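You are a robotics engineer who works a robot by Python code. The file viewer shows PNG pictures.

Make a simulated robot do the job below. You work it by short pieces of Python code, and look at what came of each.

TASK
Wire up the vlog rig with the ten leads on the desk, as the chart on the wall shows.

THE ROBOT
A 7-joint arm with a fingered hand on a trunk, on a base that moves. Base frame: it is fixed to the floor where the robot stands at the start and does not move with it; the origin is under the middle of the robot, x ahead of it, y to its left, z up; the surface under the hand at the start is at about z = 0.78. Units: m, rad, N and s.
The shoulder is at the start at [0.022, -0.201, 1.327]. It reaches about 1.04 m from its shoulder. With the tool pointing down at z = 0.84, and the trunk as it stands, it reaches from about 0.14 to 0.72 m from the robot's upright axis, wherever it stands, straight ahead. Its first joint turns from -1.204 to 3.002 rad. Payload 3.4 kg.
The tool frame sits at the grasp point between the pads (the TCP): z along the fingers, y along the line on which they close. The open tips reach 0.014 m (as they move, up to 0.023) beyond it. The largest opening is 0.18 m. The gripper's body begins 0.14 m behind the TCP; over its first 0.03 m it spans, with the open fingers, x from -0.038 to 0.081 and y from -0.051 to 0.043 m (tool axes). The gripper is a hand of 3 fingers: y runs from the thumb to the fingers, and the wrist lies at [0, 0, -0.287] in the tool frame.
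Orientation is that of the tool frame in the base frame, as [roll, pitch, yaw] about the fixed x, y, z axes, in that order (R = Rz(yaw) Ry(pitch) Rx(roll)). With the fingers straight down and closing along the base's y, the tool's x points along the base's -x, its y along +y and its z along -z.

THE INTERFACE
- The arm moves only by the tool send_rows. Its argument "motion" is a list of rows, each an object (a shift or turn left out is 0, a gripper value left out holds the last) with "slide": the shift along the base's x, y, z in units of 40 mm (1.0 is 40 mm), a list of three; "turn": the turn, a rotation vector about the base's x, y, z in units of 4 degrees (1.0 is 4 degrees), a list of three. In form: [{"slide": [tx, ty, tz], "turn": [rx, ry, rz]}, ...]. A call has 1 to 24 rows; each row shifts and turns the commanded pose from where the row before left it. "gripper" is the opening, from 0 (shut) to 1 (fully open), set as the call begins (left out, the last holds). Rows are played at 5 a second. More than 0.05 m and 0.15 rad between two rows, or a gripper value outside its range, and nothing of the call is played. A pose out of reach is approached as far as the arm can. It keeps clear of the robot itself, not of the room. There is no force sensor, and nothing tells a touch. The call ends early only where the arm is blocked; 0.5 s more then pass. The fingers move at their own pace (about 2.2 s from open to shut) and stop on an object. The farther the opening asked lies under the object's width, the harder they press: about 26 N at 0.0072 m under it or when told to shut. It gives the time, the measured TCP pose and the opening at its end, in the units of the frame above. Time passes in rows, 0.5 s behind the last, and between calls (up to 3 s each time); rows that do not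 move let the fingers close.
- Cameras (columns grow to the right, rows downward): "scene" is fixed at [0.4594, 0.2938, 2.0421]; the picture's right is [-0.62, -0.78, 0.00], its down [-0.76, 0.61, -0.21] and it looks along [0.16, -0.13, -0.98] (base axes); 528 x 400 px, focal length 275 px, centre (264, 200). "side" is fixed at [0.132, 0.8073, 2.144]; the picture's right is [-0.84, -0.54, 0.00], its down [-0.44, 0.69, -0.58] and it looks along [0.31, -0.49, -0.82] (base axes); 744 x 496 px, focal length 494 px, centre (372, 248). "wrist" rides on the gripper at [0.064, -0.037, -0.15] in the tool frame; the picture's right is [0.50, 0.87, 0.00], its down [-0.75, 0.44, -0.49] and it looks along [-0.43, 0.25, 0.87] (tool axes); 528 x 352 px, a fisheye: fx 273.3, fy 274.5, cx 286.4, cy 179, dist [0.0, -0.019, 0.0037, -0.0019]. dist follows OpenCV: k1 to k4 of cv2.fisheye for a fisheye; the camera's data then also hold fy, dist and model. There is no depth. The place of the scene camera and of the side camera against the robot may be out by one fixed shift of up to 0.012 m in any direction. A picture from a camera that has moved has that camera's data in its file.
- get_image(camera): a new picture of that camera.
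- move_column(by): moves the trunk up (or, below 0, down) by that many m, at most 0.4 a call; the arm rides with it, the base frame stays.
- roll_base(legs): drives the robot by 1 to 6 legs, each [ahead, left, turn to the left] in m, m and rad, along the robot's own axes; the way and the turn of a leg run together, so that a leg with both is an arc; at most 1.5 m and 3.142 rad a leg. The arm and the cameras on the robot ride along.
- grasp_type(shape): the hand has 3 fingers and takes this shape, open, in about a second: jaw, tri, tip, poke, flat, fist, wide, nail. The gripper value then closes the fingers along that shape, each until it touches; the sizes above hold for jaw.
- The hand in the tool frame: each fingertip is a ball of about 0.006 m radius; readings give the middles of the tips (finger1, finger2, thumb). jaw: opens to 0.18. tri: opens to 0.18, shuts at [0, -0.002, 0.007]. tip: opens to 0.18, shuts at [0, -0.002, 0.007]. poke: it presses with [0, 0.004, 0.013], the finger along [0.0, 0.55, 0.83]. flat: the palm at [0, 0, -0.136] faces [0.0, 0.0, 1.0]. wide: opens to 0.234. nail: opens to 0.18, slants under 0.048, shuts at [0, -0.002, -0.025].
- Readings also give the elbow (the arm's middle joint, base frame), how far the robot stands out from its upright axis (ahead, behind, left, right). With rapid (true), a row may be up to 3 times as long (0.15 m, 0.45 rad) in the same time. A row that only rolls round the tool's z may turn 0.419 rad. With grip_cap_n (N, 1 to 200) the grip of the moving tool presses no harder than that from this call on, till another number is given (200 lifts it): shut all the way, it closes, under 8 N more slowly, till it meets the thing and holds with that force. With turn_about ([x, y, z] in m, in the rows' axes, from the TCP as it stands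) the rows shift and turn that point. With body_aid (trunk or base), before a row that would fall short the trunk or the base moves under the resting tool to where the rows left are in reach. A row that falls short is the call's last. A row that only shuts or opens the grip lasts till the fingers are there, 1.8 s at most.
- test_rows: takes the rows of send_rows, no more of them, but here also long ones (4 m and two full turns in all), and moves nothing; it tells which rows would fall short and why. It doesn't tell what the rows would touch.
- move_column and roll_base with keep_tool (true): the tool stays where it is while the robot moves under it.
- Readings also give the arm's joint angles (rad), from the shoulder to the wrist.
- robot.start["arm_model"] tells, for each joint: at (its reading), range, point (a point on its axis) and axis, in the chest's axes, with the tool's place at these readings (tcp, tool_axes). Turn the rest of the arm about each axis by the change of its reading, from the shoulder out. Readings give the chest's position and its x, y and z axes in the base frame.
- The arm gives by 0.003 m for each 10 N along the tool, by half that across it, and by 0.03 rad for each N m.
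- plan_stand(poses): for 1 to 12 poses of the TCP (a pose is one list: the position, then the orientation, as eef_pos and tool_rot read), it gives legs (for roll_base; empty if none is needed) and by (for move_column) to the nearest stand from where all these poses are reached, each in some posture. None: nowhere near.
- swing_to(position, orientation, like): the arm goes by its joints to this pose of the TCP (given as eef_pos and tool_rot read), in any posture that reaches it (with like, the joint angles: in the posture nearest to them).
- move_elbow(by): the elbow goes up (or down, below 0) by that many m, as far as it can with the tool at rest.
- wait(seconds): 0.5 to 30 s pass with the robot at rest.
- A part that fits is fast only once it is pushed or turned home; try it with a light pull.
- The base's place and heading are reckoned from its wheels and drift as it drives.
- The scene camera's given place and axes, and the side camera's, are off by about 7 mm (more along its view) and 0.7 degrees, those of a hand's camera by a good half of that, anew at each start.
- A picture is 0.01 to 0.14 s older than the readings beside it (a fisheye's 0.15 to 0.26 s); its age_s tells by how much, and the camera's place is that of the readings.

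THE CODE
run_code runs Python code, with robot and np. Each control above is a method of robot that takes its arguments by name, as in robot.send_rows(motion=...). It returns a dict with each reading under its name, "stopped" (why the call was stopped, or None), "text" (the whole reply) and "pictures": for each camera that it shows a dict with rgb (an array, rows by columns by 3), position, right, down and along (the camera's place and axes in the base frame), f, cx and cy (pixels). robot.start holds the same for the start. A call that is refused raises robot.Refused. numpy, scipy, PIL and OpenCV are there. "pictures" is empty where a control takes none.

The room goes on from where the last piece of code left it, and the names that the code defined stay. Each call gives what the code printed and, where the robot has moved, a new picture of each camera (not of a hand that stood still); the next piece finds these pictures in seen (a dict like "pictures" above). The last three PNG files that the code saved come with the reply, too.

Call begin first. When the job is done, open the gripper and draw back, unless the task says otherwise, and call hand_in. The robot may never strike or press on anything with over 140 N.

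Request:
begin()

```text
The code runs in /workdir/runs/start0.
t: 0.0
eef_pos: [0.3712, -0.3116, 1.1586]
tool_rot: [3.14, 0.0, 3.139]
width: 0.18
shape: jaw
fingertips: [[0.0834, 0.0482, 0.0073], [-0.083, 0.0479, 0.0064], [0.0002, -0.0964, 0.0065]]
joint angles: [-0.295, 2.033, 0.389, 2.07, -1.161, 1.412, 2.197]
elbow: [0.1064, -0.5424, 1.4963]
trunk travel left (down, up): [-0.433, 0.109]
robot x, y, heading: [-0.0016, -0.0029, 0.004]
stands out: [0.464, 0.256, 0.239, 0.634]
chest position: [0.0048, -0.0076, 1.3264]
chest axes: [[1.0, 0.0, -0.0088], [0.0, 1.0, 0.0054], [0.0088, -0.0054, 0.9999]]
at 0 s; pictures: scene, wrist, side
```

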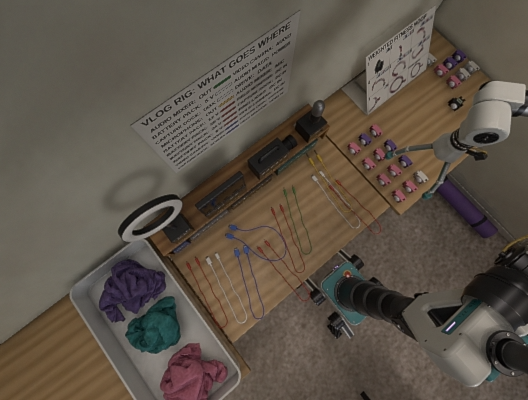

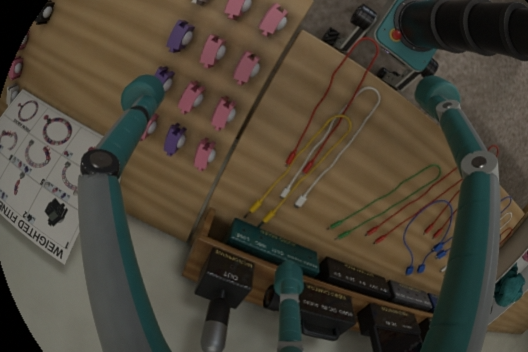

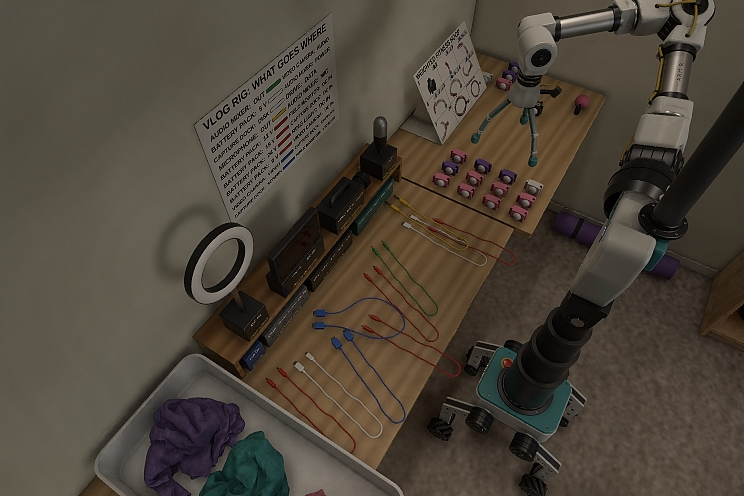

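```python
import numpy as np, cv2, time
from PIL import Image
s=robot.start
for k,v in s.items():
    if k!='pictures': print(k, v)
for k,p in s['pictures'].items():
    print(k,{a:(b if a!='rgb' else b.shape) for a,b in p.items()})
def up(img,box,sc,name):
    x0,y0,x1,y1=box
    im=Image.fromarray(img).crop(box).resize((int((x1-x0)*sc),int((y1-y0)*sc)),Image.LANCZOS)
    im.save(name)
up(s['pictures']['side']['rgb'],(180,0,360,230),6,'a.png')
up(s['pictures']['scene']['rgb'],(120,0,320,180),6,'b.png')
up(s['pictures']['side']['rgb'],(170,100,540,480),3.5,'c.png')
```

```text
stopped None
text t: 0.0
eef_pos: [0.3712, -0.3116, 1.1586]
tool_rot: [3.14, 0.0, 3.139]
width: 0.18
shape: jaw
fingertips: [[0.0834, 0.0482, 0.0073], [-0.083, 0.0479, 0.0064], [0.0002, -0.0964, 0.0065]]
joint angles: [-0.295, 2.033, 0.389, 2.07, -1.161, 1.412, 2.197]
elbow: [0.1064, -0.5424, 1.4963]
trunk travel left (down, up): [-0.433, 0.109]
robot x, y, heading: [-0.0016, -0.0029, 0.004]
stands out: [0.464, 0.256, 0.239, 0.634]
chest position: [0.0048, -0.0076, 1.3264]
chest axes: [[1.0, 0.0, -0.0088], [0.0, 1.0, 0.0054], [0.0088, -0.0054, 0.9999]]
t 0.0
eef_pos [0.3712, -0.3116, 1.1586]
tool_rot [3.14, 0.0, 3.139]
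width 0.18
shape jaw
fingertips [[0.0834, 0.0482, 0.0073], [-0.083, 0.0479, 0.0064], [0.0002, -0.0964, 0.0065]]
joint angles [-0.295, 2.033, 0.389, 2.07, -1.161, 1.412, 2.197]
elbow [0.1064, -0.5424, 1.4963]
trunk travel left (down, up) [-0.433, 0.109]
robot x, y, heading [-0.0016, -0.0029, 0.004]
stands out [0.464, 0.256, 0.239, 0.634]
chest position [0.0048, -0.0076, 1.3264]
chest axes [[1.0, 0.0, -0.0088], [0.0, 1.0, 0.0054], [0.0088, -0.0054, 0.9999]]
arm_model {'at': [-0.29426, 2.03278, 0.38903, 2.06979, -1.16047, 1.41127, 2.19754], 'range': [[-1.15192, 2.96706], [-0.40143, 2.56563], [-2.56563, 2.56563], [0.03491, 2.51327], [-2.86234, 2.86234], [-2.00713, 2.00713], [-3.00197, 3.00197]], 'point': [[0.0177, -0.1189, 0.0012], [0.0177, -0.1939, 0.0016], [0.0326, -0.2969, 0.0514], [0.0988, -0.532, 0.1695], [0.2087, -0.4891, 0.1648], [0.3637, -0.2962, 0.1262], [0.3643, -0.2967, 0.0712]], 'axis': [[0.0, -1.0, 0.0054], [-0.9575, 0.0016, 0.2885], [0.1285, -0.8929, 0.4315], [-0.1242, 0.4172, 0.9003], [0.8024, 0.5759, -0.1562], [-0.5848, 0.8111, -0.0135], [0.01, -0.0094, -0.9999]], 'slides': [False, False, False, False, False, False, False], 'tcp': [0.3666, -0.2989, -0.161], 'tool_axes': [[-0.9999, 0.002, -0.01], [0.0021, 1.0, -0.0094], [0.01, -0.0094, -0.9999]]}
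scene {'position': array([0.4594, 0.2938, 2.0421]), 'right': array([-0.6238, -0.7816,  0.    ]), 'down': array([-0.7646,  0.6102, -0.2074]), 'along': array([ 0.1621, -0.1294, -0.9782]), 'f': 275.3, 'cx': 264.0, 'cy': 200.0, 'age_s': 0.085, 'rgb': (400, 528, 3)}
wrist {'position': array([ 0.3069, -0.3482,  1.3097]), 'right': array([-0.4994,  0.8663,  0.0018]), 'down': array([0.7546, 0.434 , 0.4922]), 'along': array([ 0.4257,  0.2472, -0.8705]), 'f': 273.3, 'cx': 286.4, 'cy': 179.0, 'fy': 274.5, 'dist': array([ 0.    , -0.019 ,  0.0037, -0.0019]), 'model': 'fisheye', 'age_s': 0.195, 'rgb': (352, 528, 3)}
side {'position': array([0.132 , 0.8073, 2.144 ]), 'right': array([-0.8419, -0.5396,  0.    ]), 'down': array([-0.4408,  0.6877, -0.5768]), 'along': array([ 0.3113, -0.4856, -0.8169]), 'f': 493.9, 'cx': 372.0, 'cy': 248.0, 'age_s': 0.084, 'rgb': (496, 744, 3)}
at 0 s; pictures: a.png, b.png, c.png
```

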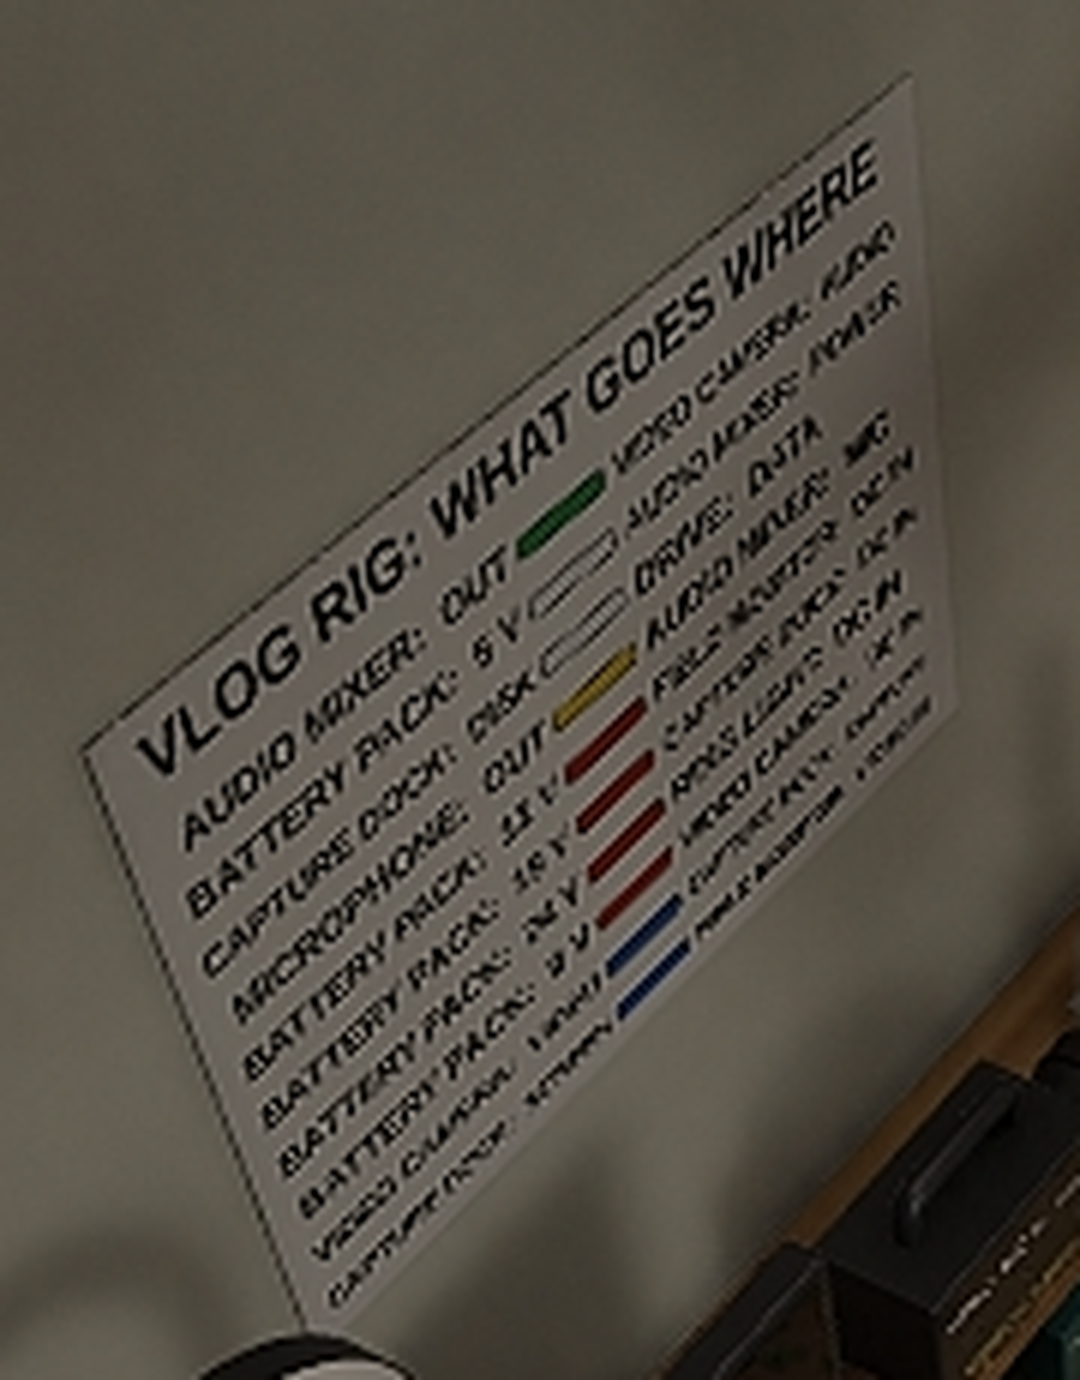

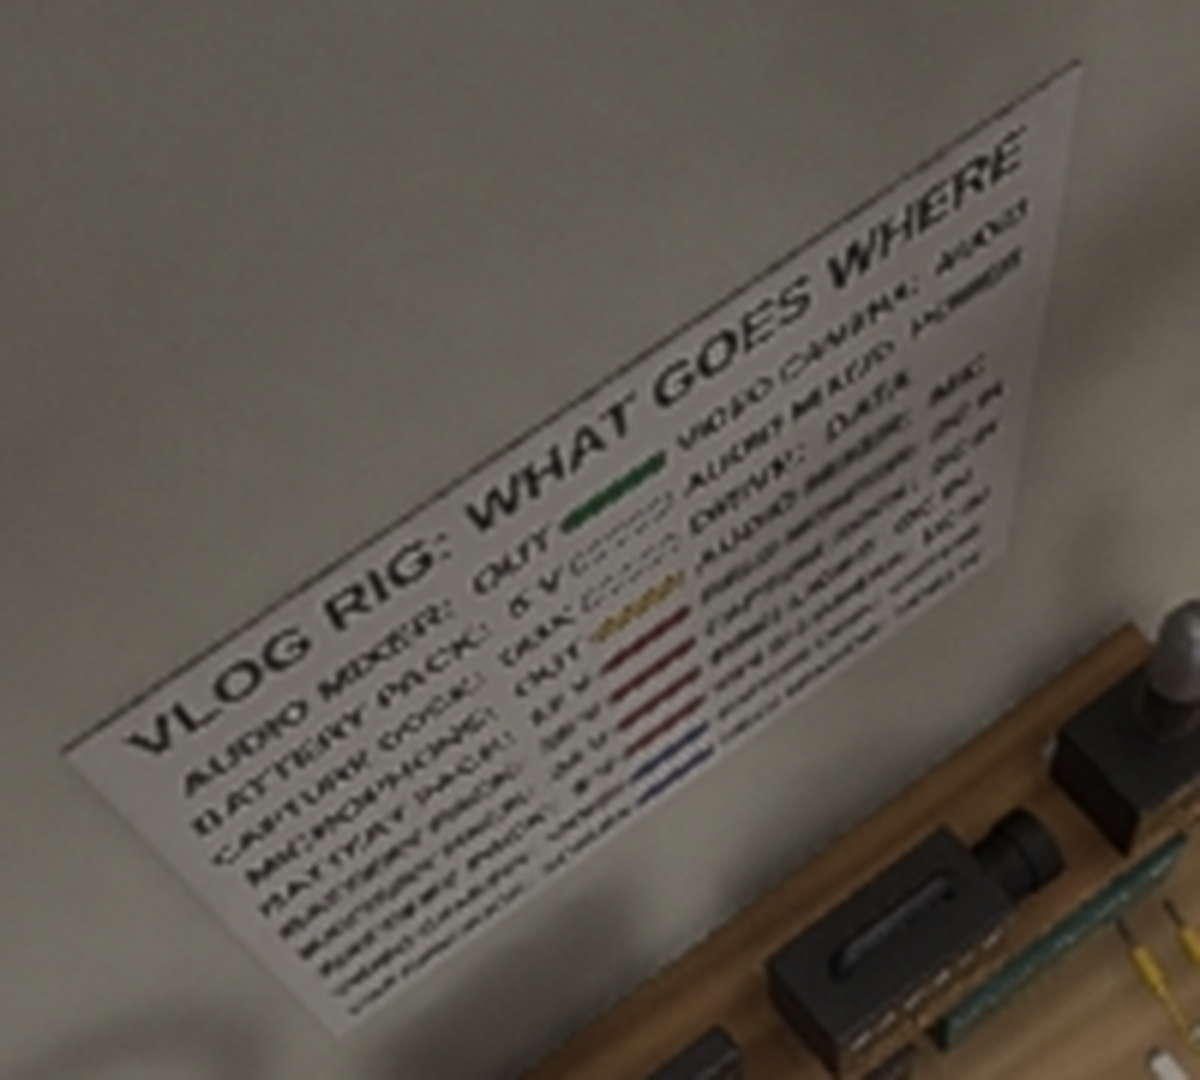

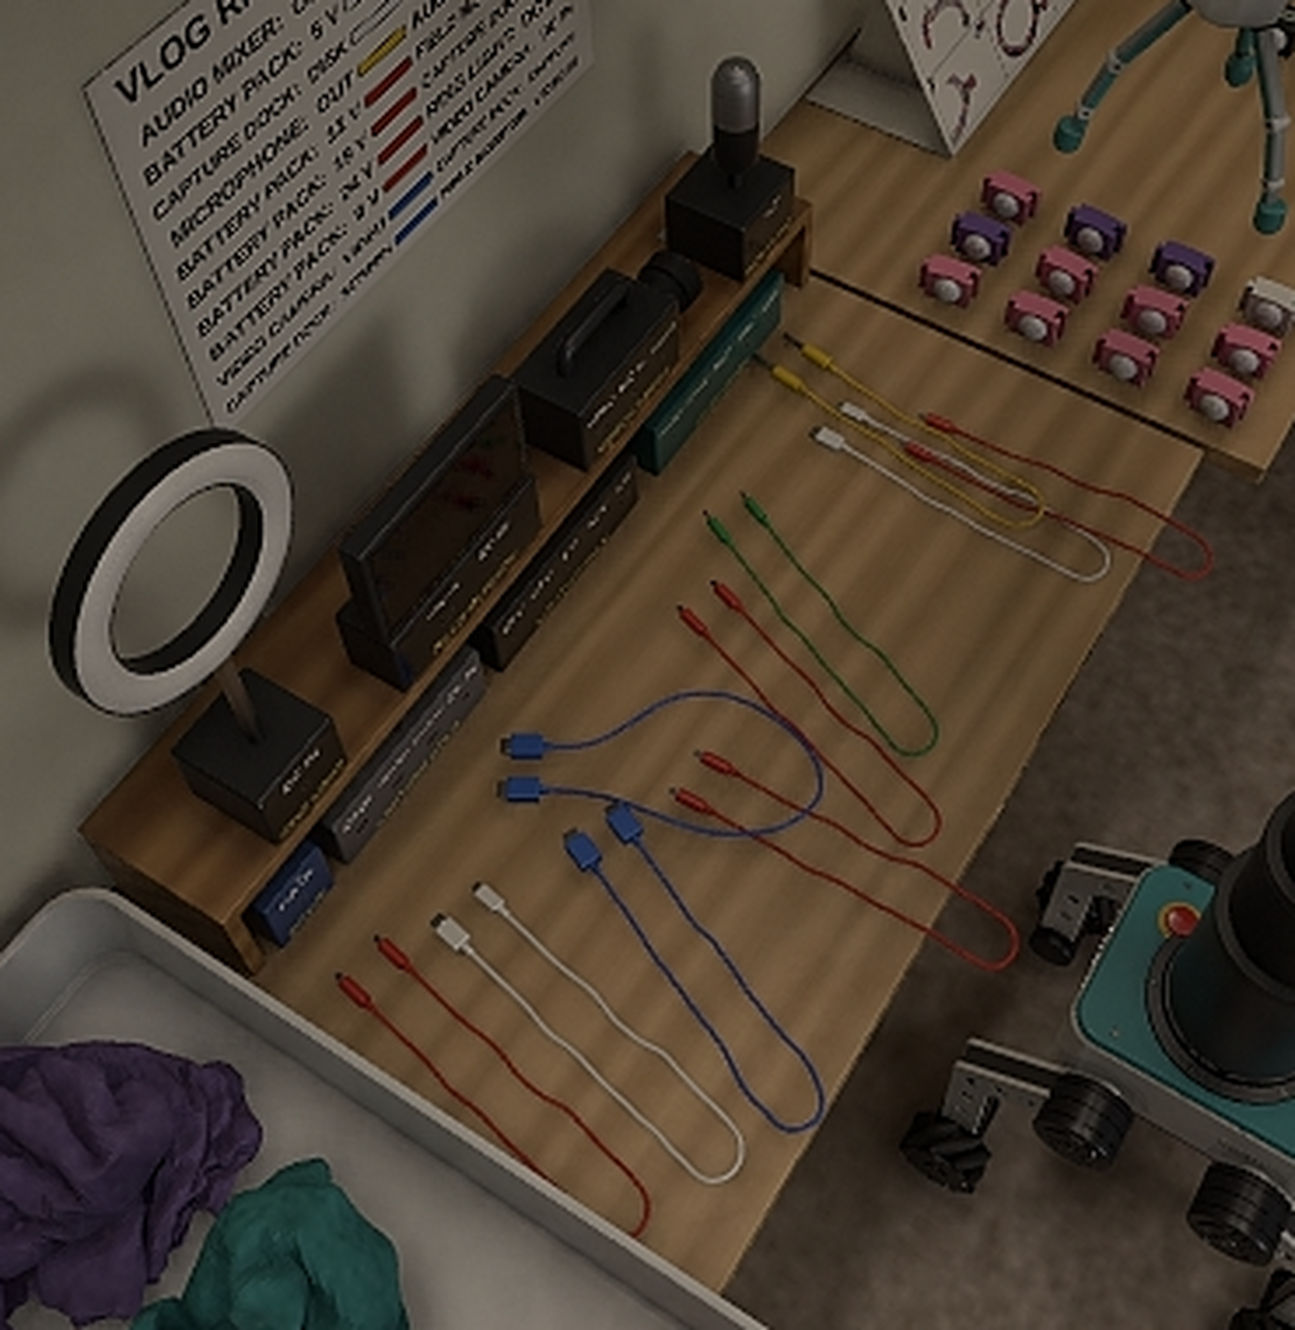

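```python
from scipy.spatial.transform import Rotation as Rot
np.set_printoptions(precision=4,suppress=True,linewidth=160)
def ray(p,uv):
    uv=np.atleast_2d(np.array(uv,float))
    x=(uv[:,0]-p['cx'])/p['f']; y=(uv[:,1]-p['cy'])/p.get('fy',p['f'])
    if p.get('model')=='fisheye':
        k=p['dist']; td=np.hypot(x,y); t=td.copy()
        for _ in range(10):
            g=t*(1+k[0]*t**2+k[1]*t**4+k[2]*t**6+k[3]*t**8)-td
            dg=1+3*k[0]*t**2+5*k[1]*t**4+7*k[2]*t**6+9*k[3]*t**8
            t=t-g/dg
        s_=np.sin(t)/np.maximum(td,1e-12)
        d=np.stack([x*s_,y*s_,np.cos(t)],1)
    else:
        d=np.stack([x,y,np.ones_like(x)],1); d/=np.linalg.norm(d,axis=1)[:,None]
    M=np.array([p['right'],p['down'],p['along']])
    return d@M
def proj(p,P):
    P=np.atleast_2d(np.array(P,float))
    M=np.array([p['right'],p['down'],p['along']])
    c=(P-p['position'])@M.T
    if p.get('model')=='fisheye':
        k=p['dist']; r=np.hypot(c[:,0],c[:,1]); t=np.arctan2(r,c[:,2])
        td=t*(1+k[0]*t**2+k[1]*t**4+k[2]*t**6+k[3]*t**8)
        s_=td/np.maximum(r,1e-12)
        return np.stack([p['cx']+p['f']*c[:,0]*s_,p['cy']+p['fy']*c[:,1]*s_],1)
    return np.stack([p['cx']+p['f']*c[:,0]/c[:,2],p['cy']+p['f']*c[:,1]/c[:,2]],1)
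def onplane(p,uv,val,ax=2):
    d=ray(p,uv); t=(val-p['position'][ax])/d[:,ax]
    return p['position']+d*t[:,None]
def tri(obs):
    A=np.zeros((3,3)); b=np.zeros(3)
    for p,uv in obs:
        d=ray(p,uv)[0]; M=np.eye(3)-np.outer(d,d); A+=M; b+=M@p['position']
    X=np.linalg.solve(A,b)
    return X,[np.round(proj(p,X)[0]-np.array(uv),1) for p,uv in obs]
S0=s['pictures']
def cs(x,y): return (170+x/3.5-0.5,100+y/3.5-0.5)
for n,xy in dict(deskFR=(1203,452),deskFL=(722,1290),shelfLfoot=(255,975),shelfRfoot=(805,288),mixL=(655,475),batL=(500,670),dockL=(345,862),drv=(283,945),
   y1=(817,357),y2=(787,378),w1=(853,411),w2=(828,438),r1=(940,424),r2=(918,452),g1=(755,510),g2=(718,530),r3=(727,598),r4=(693,623),r5=(717,764),r6=(692,801),b1=(528,746),b2=(523,790),b3=(624,823),b4=(584,851),w3=(490,898),w4=(452,935),r7=(393,954),r8=(353,990)).items():
    print(n,onplane(S0['side'],cs(*xy),0.78))
# top-down rectified
def ortho(p,z,x0,x1,y0,y1,res):
    xs=np.arange(x1,x0,-res); ys=np.arange(y1,y0,-res)
    X,Y=np.meshgrid(xs,ys,indexing='ij')
    uv=proj(p,np.stack([X.ravel(),Y.ravel(),np.full(X.size,z)],1)).astype(np.float32)
    return cv2.remap(p['rgb'],uv[:,0].reshape(X.shape),uv[:,1].reshape(X.shape),cv2.INTER_CUBIC)
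Image.fromarray(ortho(S0['side'],0.78,0.1,0.9,-0.45,0.85,0.001)).save('a.png')
Image.fromarray(ortho(S0['scene'],0.78,0.1,0.9,-0.45,0.85,0.001)).save('b.png')
Image.fromarray(ortho(S0['wrist'],0.78,0.1,0.9,-0.45,0.85,0.001)).save('c.png')
```

```text
deskFR [[ 0.2829 -0.3378  0.78  ]]
deskFL [[0.2697 0.5745 0.78  ]]
shelfLfoot [[0.718 0.578 0.78 ]]
shelfRfoot [[ 0.7287 -0.3137  0.78  ]]
mixL [[ 0.7254 -0.0204  0.78  ]]
batL [[0.7214 0.2399 0.78  ]]
dockL [[0.7197 0.4617 0.78  ]]
drv [[0.7156 0.5462 0.78  ]]
y1 [[ 0.6687 -0.2375  0.78  ]]
y2 [[ 0.6802 -0.1966  0.78  ]]
w1 [[ 0.6016 -0.1955  0.78  ]]
w2 [[ 0.6054 -0.152   0.78  ]]
r1 [[ 0.5197 -0.2281  0.78  ]]
r2 [[ 0.5212 -0.185   0.78  ]]
g1 [[ 0.6203 -0.0375  0.78  ]]
g2 [[0.6378 0.0018 0.78  ]]
r3 [[0.589  0.0627 0.78  ]]
r4 [[0.6009 0.103  0.78  ]]
r5 [[0.504  0.2137 0.78  ]]
r6 [[0.503  0.2554 0.78  ]]
b1 [[0.6542 0.2889 0.78  ]]
b2 [[0.6325 0.3259 0.78  ]]
b3 [[0.5409 0.3044 0.78  ]]
b4 [[0.555  0.3442 0.78  ]]
w3 [[0.5968 0.4214 0.78  ]]
w4 [[0.6038 0.4643 0.78  ]]
r7 [[0.6345 0.5034 0.78  ]]
r8 [[0.6428 0.5447 0.78  ]]
at 0 s; pictures: a.png, b.png, c.png
```

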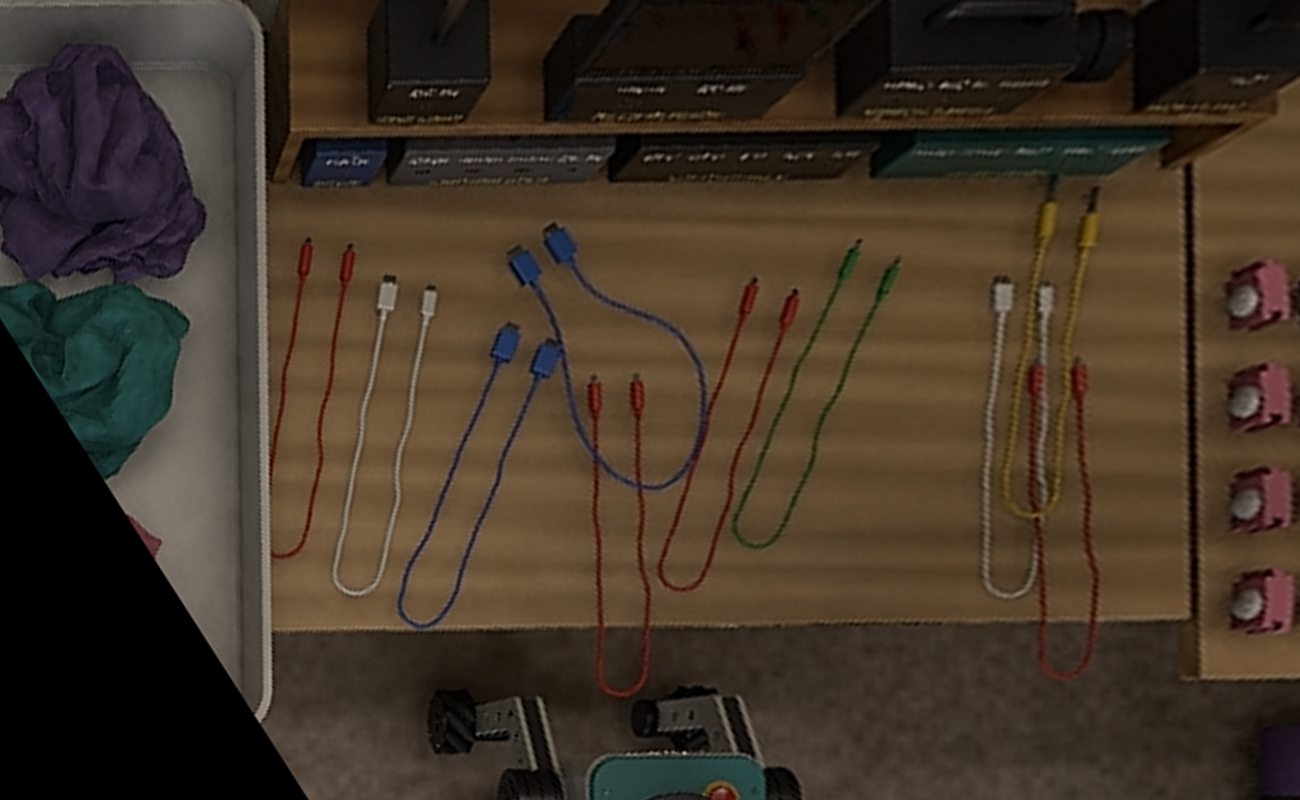

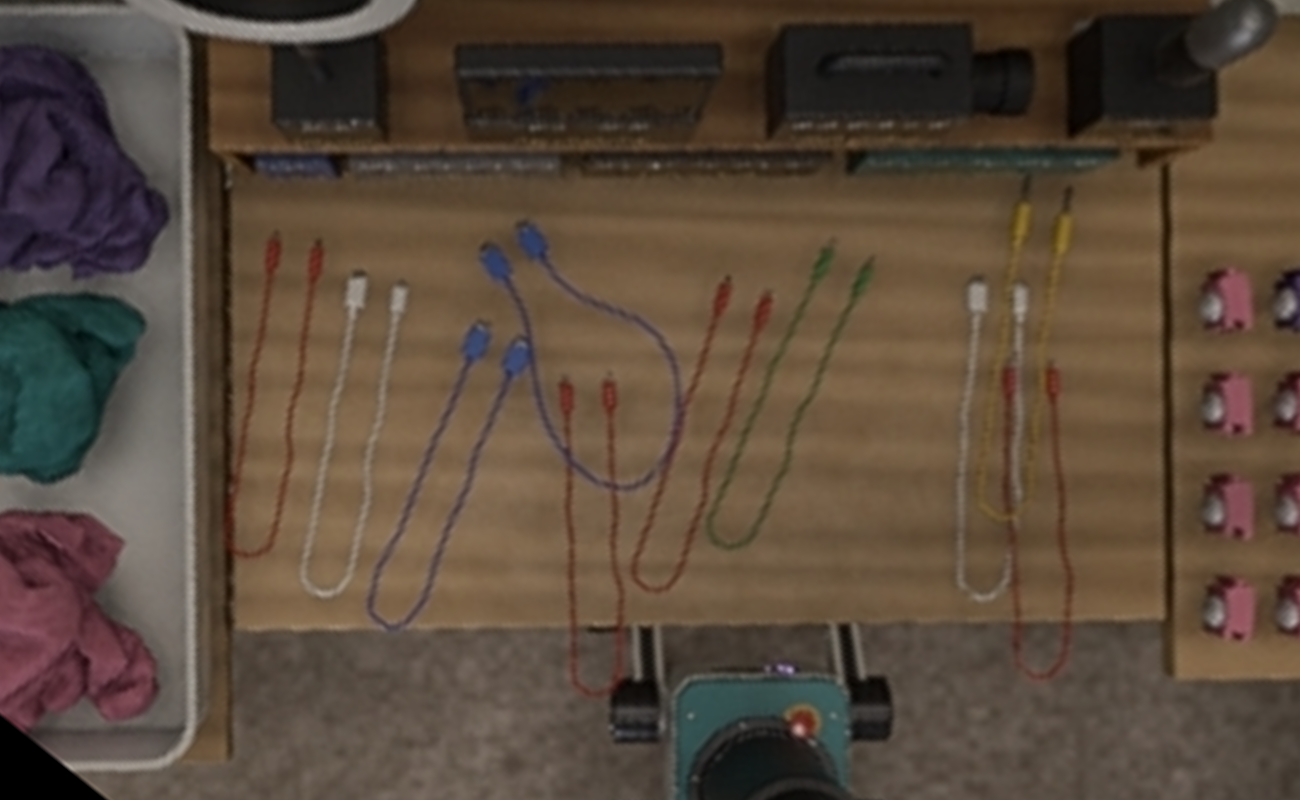

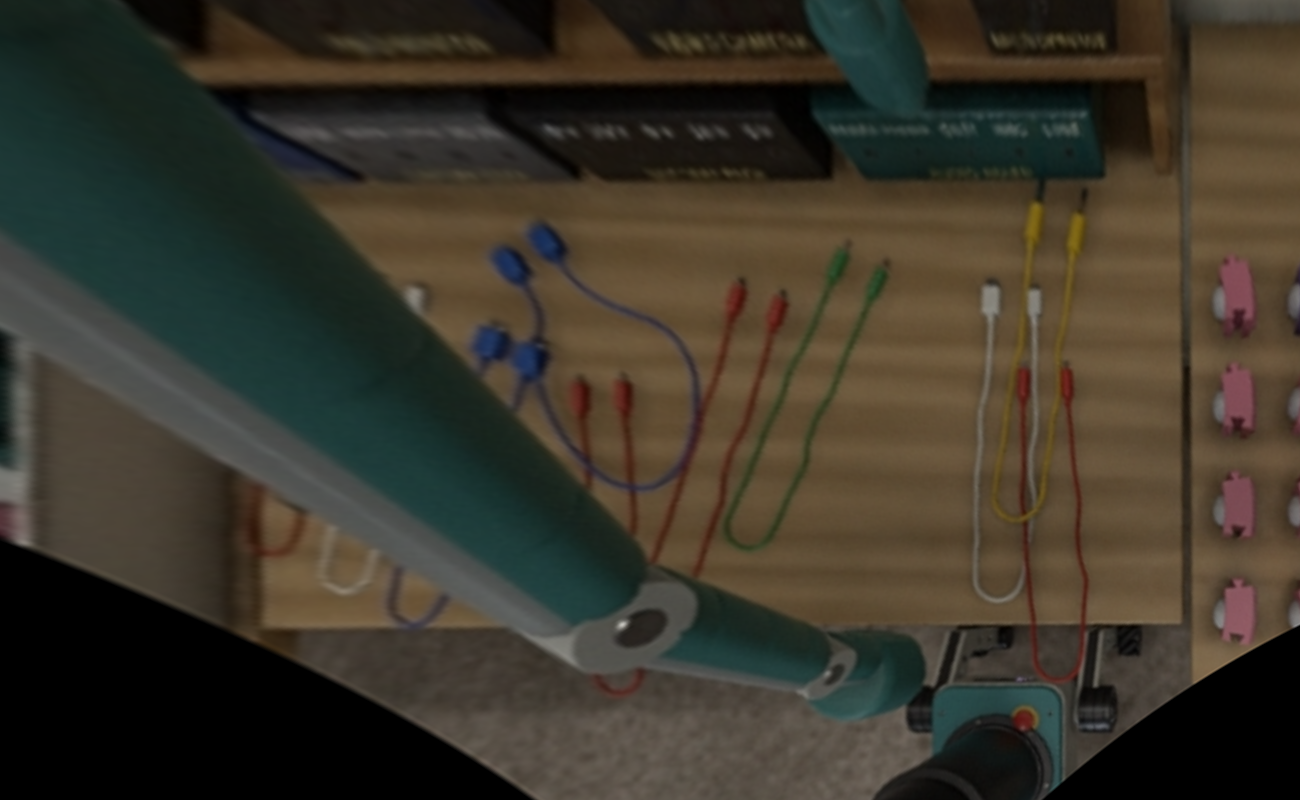

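```python
Z={'slide':[0,0,0],'turn':[0,0,0]}
def Rof(r): return Rot.from_euler('xyz',r['tool_rot']).as_matrix()
FT={}
ims=[]
for shape in ['jaw','tip','nail']:
    r=robot.grasp_type(shape=shape)
    for g in [0.3,0.2,0.15,0.1,0.06,0.0]:
        r=robot.send_rows(motion=[Z]*2,gripper=g)
        FT[(shape,g)]=r
        print(shape,g,r['width'],r['fingertips'],r['t'],list(r['pictures'].keys()))
print(r['text'])
def grid(ims,n):
    h=max(i.shape[0] for i in ims); w=max(i.shape[1] for i in ims)
    m=(len(ims)+n-1)//n
    out=np.zeros((m*h,n*w,3),np.uint8)
    for k,i in enumerate(ims): out[k//n*h:k//n*h+i.shape[0],k%n*w:k%n*w+i.shape[1]]=i
    return out
try:
    Image.fromarray(grid([FT[(s_,g)]['pictures']['wrist']['rgb'] for s_ in ['jaw','tip','nail'] for g in [0.2,0.1,0.0]],3)).save('a.png')
    Image.fromarray(grid([cv2.resize(FT[(s_,g)]['pictures']['side']['rgb'][40:180,450:590],None,fx=3,fy=3,interpolation=cv2.INTER_CUBIC) for s_ in ['jaw','tip','nail'] for g in [0.2,0.1,0.0]],3)).save('b.png')
except Exception as e: print(e)
```

```text
jaw 0.3 0.0535 [[0.029, 0.0164, 0.0066], [-0.0292, 0.017, 0.0072], [0.0001, -0.0328, 0.0071]] 4.3 []
jaw 0.2 0.0361 [[0.0203, 0.0122, 0.0073], [-0.0213, 0.0123, 0.0073], [0.0011, -0.024, 0.0069]] 5.7 []
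jaw 0.15 0.0269 [[0.0175, 0.0089, 0.0075], [-0.0164, 0.0095, 0.0071], [0.0004, -0.0196, 0.0065]] 6.7 []
jaw 0.1 0.0185 [[0.0128, 0.0075, 0.0073], [-0.0128, 0.0064, 0.0066], [0.0004, -0.0148, 0.007]] 7.8 []
jaw 0.06 0.0109 [[0.0089, 0.0051, 0.0065], [-0.0088, 0.005, 0.0069], [0.0008, -0.012, 0.0073]] 8.7 []
jaw 0.0 0.0001 [[0.0029, 0.0032, 0.0073], [-0.0029, 0.0037, 0.0067], [0.0004, -0.0028, 0.0046]] 10.0 []
tip 0.3 0.0525 [[0.028, 0.0158, 0.0082], [-0.0272, 0.0159, 0.0081], [0.0, -0.0335, 0.0066]] 13.4 []
tip 0.2 0.0373 [[0.0205, 0.0121, 0.0071], [-0.0209, 0.0117, 0.0071], [0.0002, -0.0236, 0.0069]] 14.5 []
tip 0.15 0.0274 [[0.0174, 0.0094, 0.0068], [-0.0173, 0.0101, 0.007], [-0.0003, -0.0196, 0.0071]] 15.7 []
tip 0.1 0.0178 [[0.0131, 0.007, 0.0067], [-0.0134, 0.0071, 0.0071], [-0.0001, -0.0148, 0.007]] 16.6 []
tip 0.06 0.0081 [[0.0074, 0.003, 0.0063], [-0.007, 0.003, 0.006], [-0.0005, -0.0091, 0.006]] 17.7 []
tip 0.0 0.0 [[0.0037, 0.0031, 0.0071], [-0.005, 0.0033, 0.0076], [0.0004, -0.0017, 0.0055]] 18.9 []
nail 0.3 0.0536 [[0.0274, 0.0161, -0.0175], [-0.0267, 0.0163, -0.0174], [-0.0001, -0.0328, -0.0164]] 22.7 []
nail 0.2 0.0355 [[0.0213, 0.0119, -0.0247], [-0.0208, 0.0122, -0.025], [-0.0002, -0.0247, -0.0246]] 24.0 []
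nail 0.15 0.0269 [[0.0173, 0.0105, -0.0252], [-0.0172, 0.0099, -0.0246], [0.0, -0.0199, -0.0247]] 25.2 []
nail 0.1 0.0175 [[0.0131, 0.0062, -0.0259], [-0.0128, 0.0075, -0.025], [0.0002, -0.0152, -0.0251]] 26.3 []
nail 0.06 0.0078 [[0.0071, 0.0038, -0.0261], [-0.0067, 0.0035, -0.0263], [0.0003, -0.0091, -0.0258]] 27.1 []
nail 0.0 0.0001 [[0.0044, 0.0033, -0.0268], [-0.0041, 0.0023, -0.0258], [-0.0001, -0.003, -0.0263]] 28.2 []
t: 28.2
eef_pos: [0.3706, -0.3095, 1.159]
tool_rot: [3.14, -0.002, 3.139]
width: 0.0001
shape: nail
fingertips: [[0.0044, 0.0033, -0.0268], [-0.0041, 0.0023, -0.0258], [-0.0001, -0.003, -0.0263]]
joint angles: [-0.293, 2.035, 0.391, 2.073, -1.155, 1.412, 2.201]
elbow: [0.1032, -0.5369, 1.4949]
joints allow a turn about the tool's z of: [1.222, -5.236]
trunk travel left (down, up): [-0.433, 0.109]
robot x, y, heading: [-0.0016, -0.0029, 0.004]
stands out: [0.46, 0.256, 0.239, 0.633]
chest position: [0.0048, -0.0076, 1.3264]
chest axes: [[1.0, 0.0, -0.0088], [0.0, 1.0, 0.0054], [0.0088, -0.0054, 0.9999]]
'wrist'
at 28 s; pictures: scene, wrist, side
```

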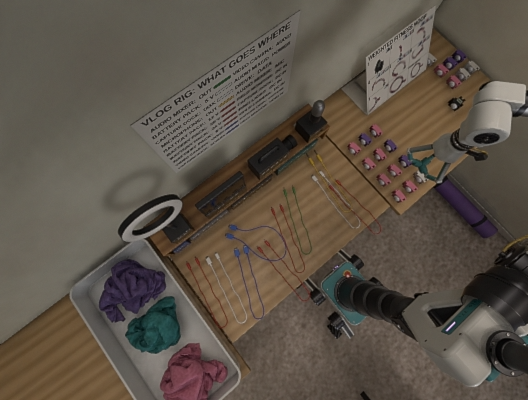

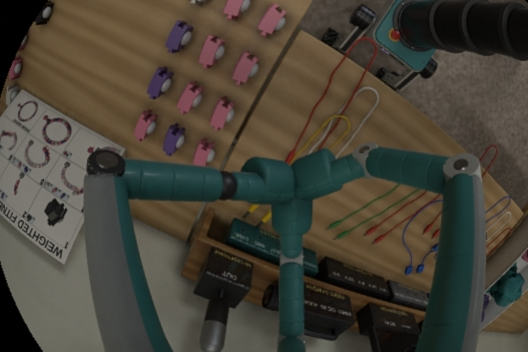

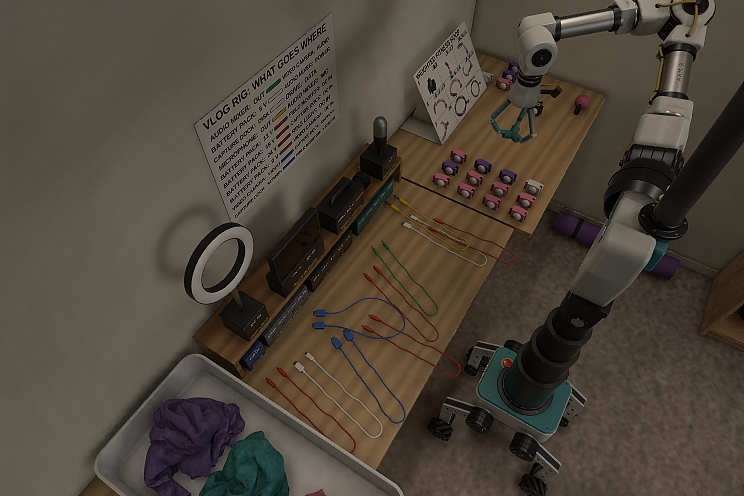

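```python
def img(c='wrist'):
    r=robot.get_image(camera=c)
    p=r['pictures'][c]
    p['rd']={k:v for k,v in r.items() if k not in('pictures','text')}
    return p
HP={}
for shape in ['tip','jaw']:
    r=robot.grasp_type(shape=shape)
    for g in [0.2,0.08,0.0]:
        r=robot.send_rows(motion=[Z]*4,gripper=g)
        HP[(shape,g)]={c:img(c) for c in ['wrist','side','scene']}
        print(shape,g,r['width'],r['fingertips'],r['t'])
print(HP[('jaw',0.0)]['wrist']['rd'])
Image.fromarray(grid([HP[(s_,g)]['wrist']['rgb'] for s_ in ['tip','jaw'] for g in [0.2,0.08,0.0]],3)).save('a.png')
Image.fromarray(grid([cv2.resize(HP[(s_,g)]['side']['rgb'][60:170,465:575],None,fx=4,fy=4,interpolation=cv2.INTER_CUBIC) for s_ in ['tip','jaw'] for g in [0.2,0.08,0.0]],3)).save('b.png')
```

```text
tip 0.2 0.0346 [[0.0209, 0.012, 0.0071], [-0.0206, 0.012, 0.0081], [-0.0003, -0.0241, 0.0072]] 32.3
tip 0.08 0.0136 [[0.0107, 0.0073, 0.0073], [-0.0118, 0.0069, 0.0074], [0.0002, -0.0132, 0.0071]] 33.9
tip 0.0 0.0001 [[0.0058, 0.003, 0.007], [-0.0022, 0.0041, 0.0073], [0.0013, -0.0021, 0.006]] 35.4
jaw 0.2 0.0352 [[0.0216, 0.0123, 0.007], [-0.0208, 0.0119, 0.0071], [0.0, -0.024, 0.0085]] 39.3
jaw 0.08 0.014 [[0.0125, 0.0059, 0.0071], [-0.012, 0.0057, 0.0076], [-0.0003, -0.0143, 0.0071]] 40.7
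jaw 0.0 0.0 [[0.0049, 0.0031, 0.0074], [-0.0023, 0.0047, 0.0081], [-0.0003, -0.0013, 0.0049]] 42.3
{'stopped': None, 'taken': ''}
at 42 s; pictures: scene, wrist, side, a.png, b.png
```

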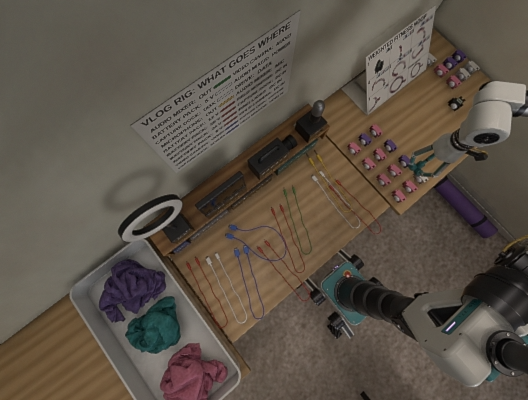

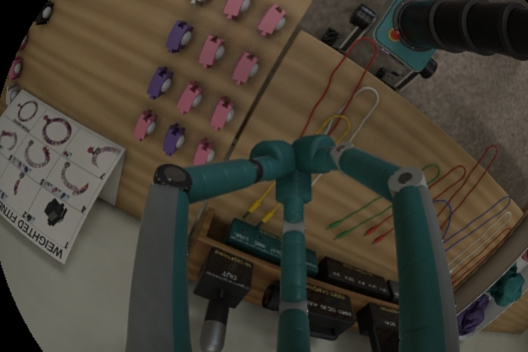

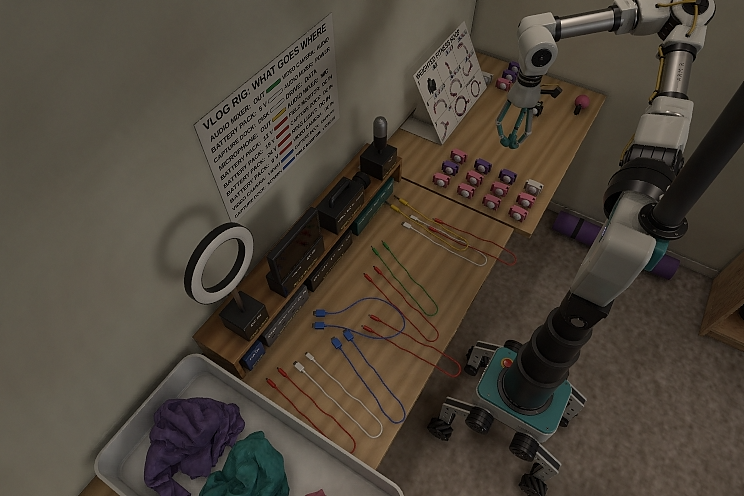

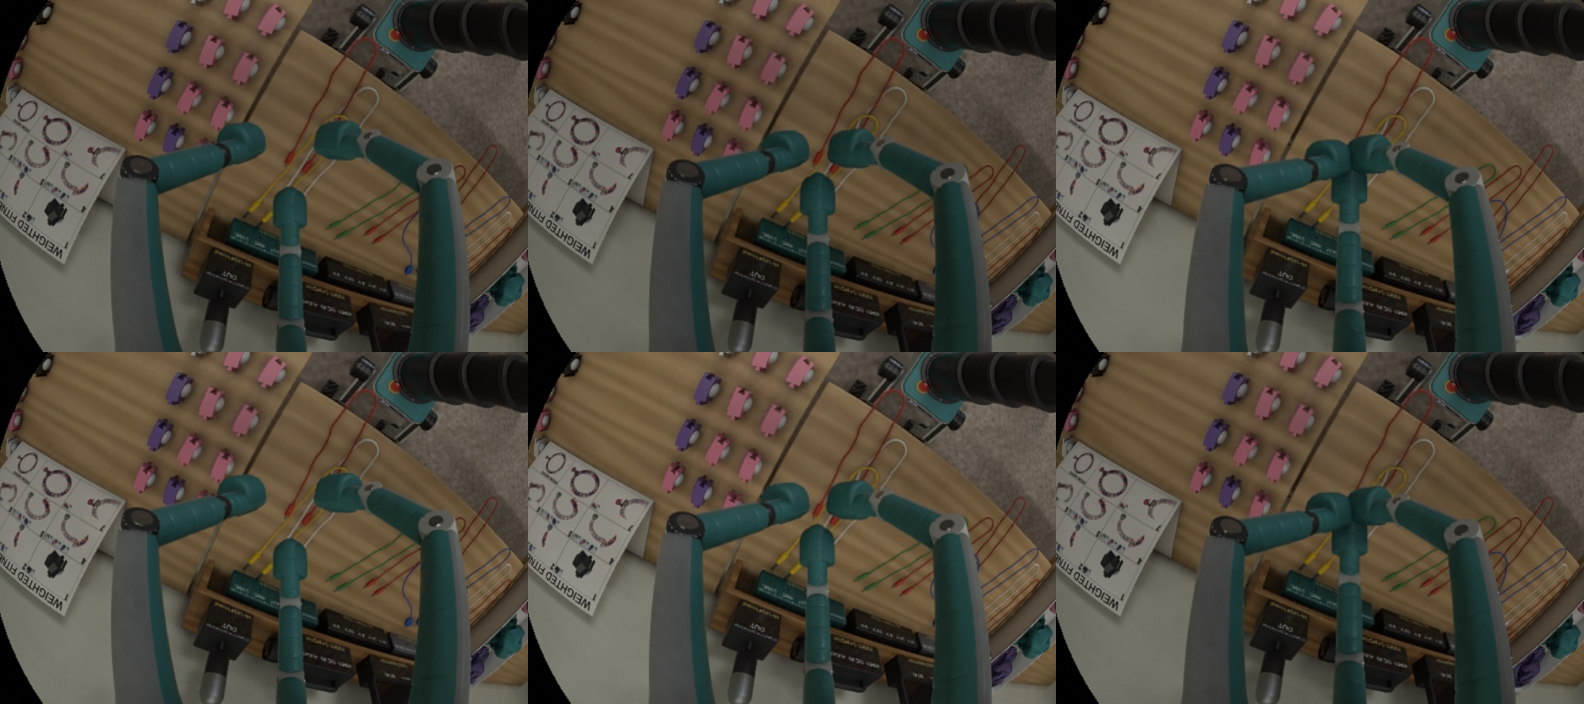

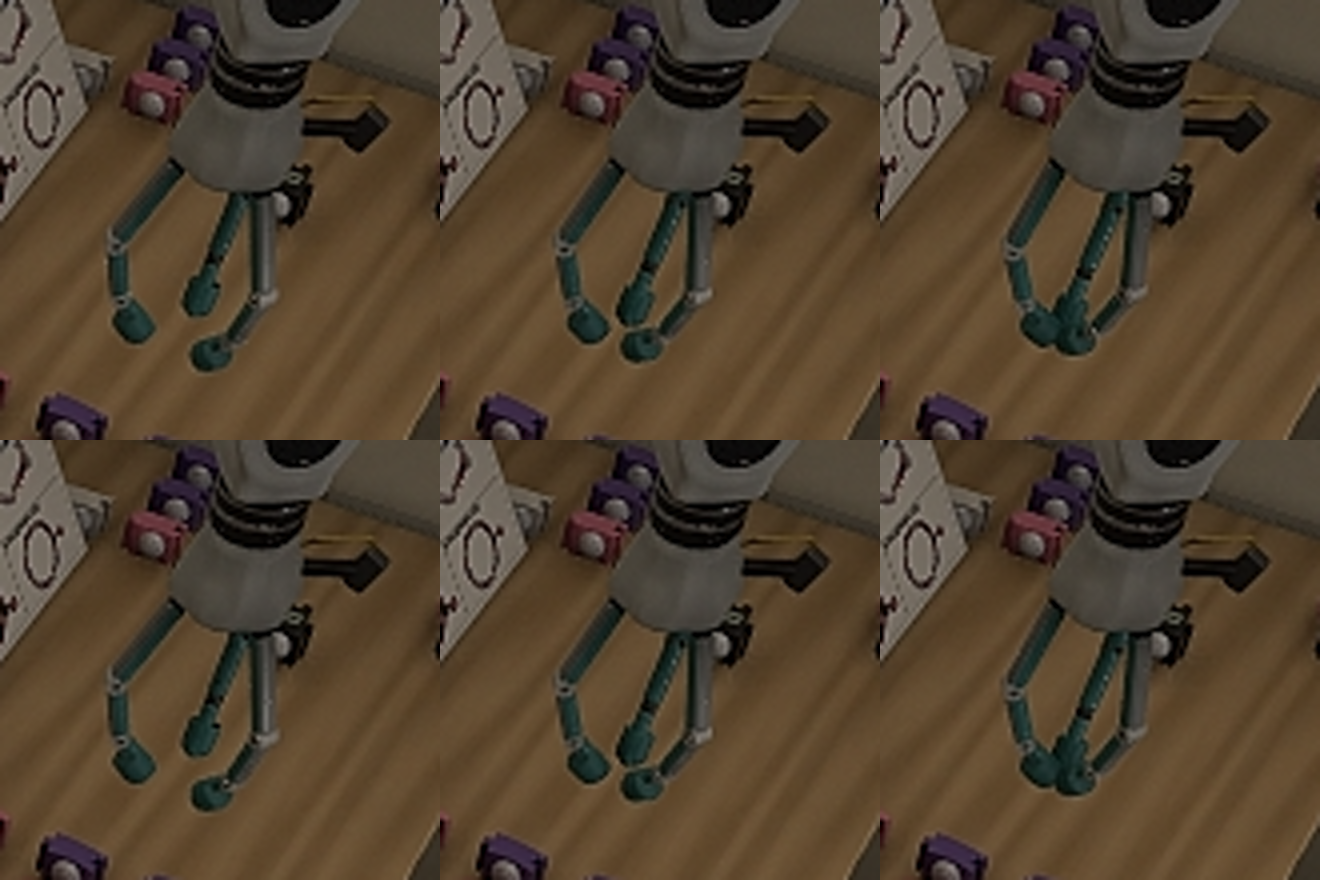

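```python
p=HP[('jaw',0.08)]['wrist']
last=r
Rt=Rof(r); Pt=np.array(r['eef_pos'])
def cam_in_tool(p,r):
    Rt=Rof(r); Pt=np.array(r['eef_pos'])
    q=dict(p); q['position']=Rt.T@(p['position']-Pt)
    for k in ['right','down','along']: q[k]=Rt.T@p[k]
    return q
p=HP[('jaw',0.0)]['wrist']
CT=cam_in_tool(p,r)
print({k:CT[k] for k in ['position','right','down','along']})
CT0=cam_in_tool(S0['wrist'],s); print({k:CT0[k] for k in ['position','right','down','along']})
q=dict(CT); q['rgb']=HP[('jaw',0.08)]['wrist']['rgb']
# orthographic view of thumb plane x=0
ys=np.arange(-0.09,0.04,0.0002); zs=np.arange(-0.12,0.03,0.0002)
Zg,Yg=np.meshgrid(zs,ys,indexing='ij')
uv=proj(q,np.stack([0*Yg.ravel(),Yg.ravel(),Zg.ravel()],1)).astype(np.float32)
o=cv2.remap(q['rgb'],uv[:,0].reshape(Yg.shape),uv[:,1].reshape(Yg.shape),cv2.INTER_CUBIC)
o=np.clip(o*1.6,0,255).astype(np.uint8)
for y in np.arange(-0.09,0.04,0.01): cv2.line(o,(int((y+0.09)/0.0002),0),(int((y+0.09)/0.0002),o.shape[0]),(255,255,0) if abs(y)<1e-6 else (120,120,120),1)
for z in np.arange(-0.12,0.03,0.01): cv2.line(o,(0,int((z+0.12)/0.0002)),(o.shape[1],int((z+0.12)/0.0002)),(255,255,0) if abs(z)<1e-6 else (120,120,120),1)
Image.fromarray(o).save('a.png')
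w=cv2.resize(np.clip(q['rgb'][100:260,200:380]*1.8,0,255).astype(np.uint8),None,fx=6,fy=6,interpolation=cv2.INTER_CUBIC)
for t in [[0.0125, 0.0059, 0.0071], [-0.012, 0.0057, 0.0076], [-0.0003, -0.0143, 0.0071]]:
    u=proj(q,t)[0]; rad=0.006/np.linalg.norm(np.array(t)-q['position'])*273*6
    cv2.circle(w,(int((u[0]-200+0.5)*6),int((u[1]-100+.5)*6)),int(rad),(255,0,0),1)
Image.fromarray(w).save('b.png')
r=robot.roll_base(legs=[[0,0.30,0]])
print(r['text'])
```

```text
{'position': array([ 0.0642, -0.038 , -0.1527]), 'right': array([ 0.5011,  0.8654, -0.0007]), 'down': array([-0.7532,  0.4356, -0.493 ]), 'along': array([-0.4263,  0.2475,  0.87  ])}
{'position': array([ 0.0642, -0.0365, -0.1512]), 'right': array([ 0.5016,  0.865 , -0.0004]), 'down': array([-0.7535,  0.4367, -0.4915]), 'along': array([-0.4251,  0.2469,  0.8709])}
t: 45.2
eef_pos: [0.3684, -0.0123, 1.1594]
tool_rot: [3.14, 0.0, 3.138]
width: 0.0
shape: jaw
fingertips: [[0.0049, 0.0031, 0.0074], [-0.0023, 0.0047, 0.0081], [-0.0003, -0.0013, 0.0049]]
joint angles: [-0.279, 2.011, 0.377, 2.065, -1.168, 1.424, 2.183]
elbow: [0.0997, -0.248, 1.4874]
trunk travel left (down, up): [-0.433, 0.109]
robot x, y, heading: [-0.0039, 0.2948, -0.004]
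stands out: [0.458, 0.269, 0.255, 0.627]
chest position: [0.0034, 0.2978, 1.3265]
chest axes: [[1.0, -0.0018, -0.0083], [0.0017, 1.0, -0.0018], [0.0083, 0.0018, 1.0]]
at 45 s; pictures: scene, wrist, side, a.png, b.png
```

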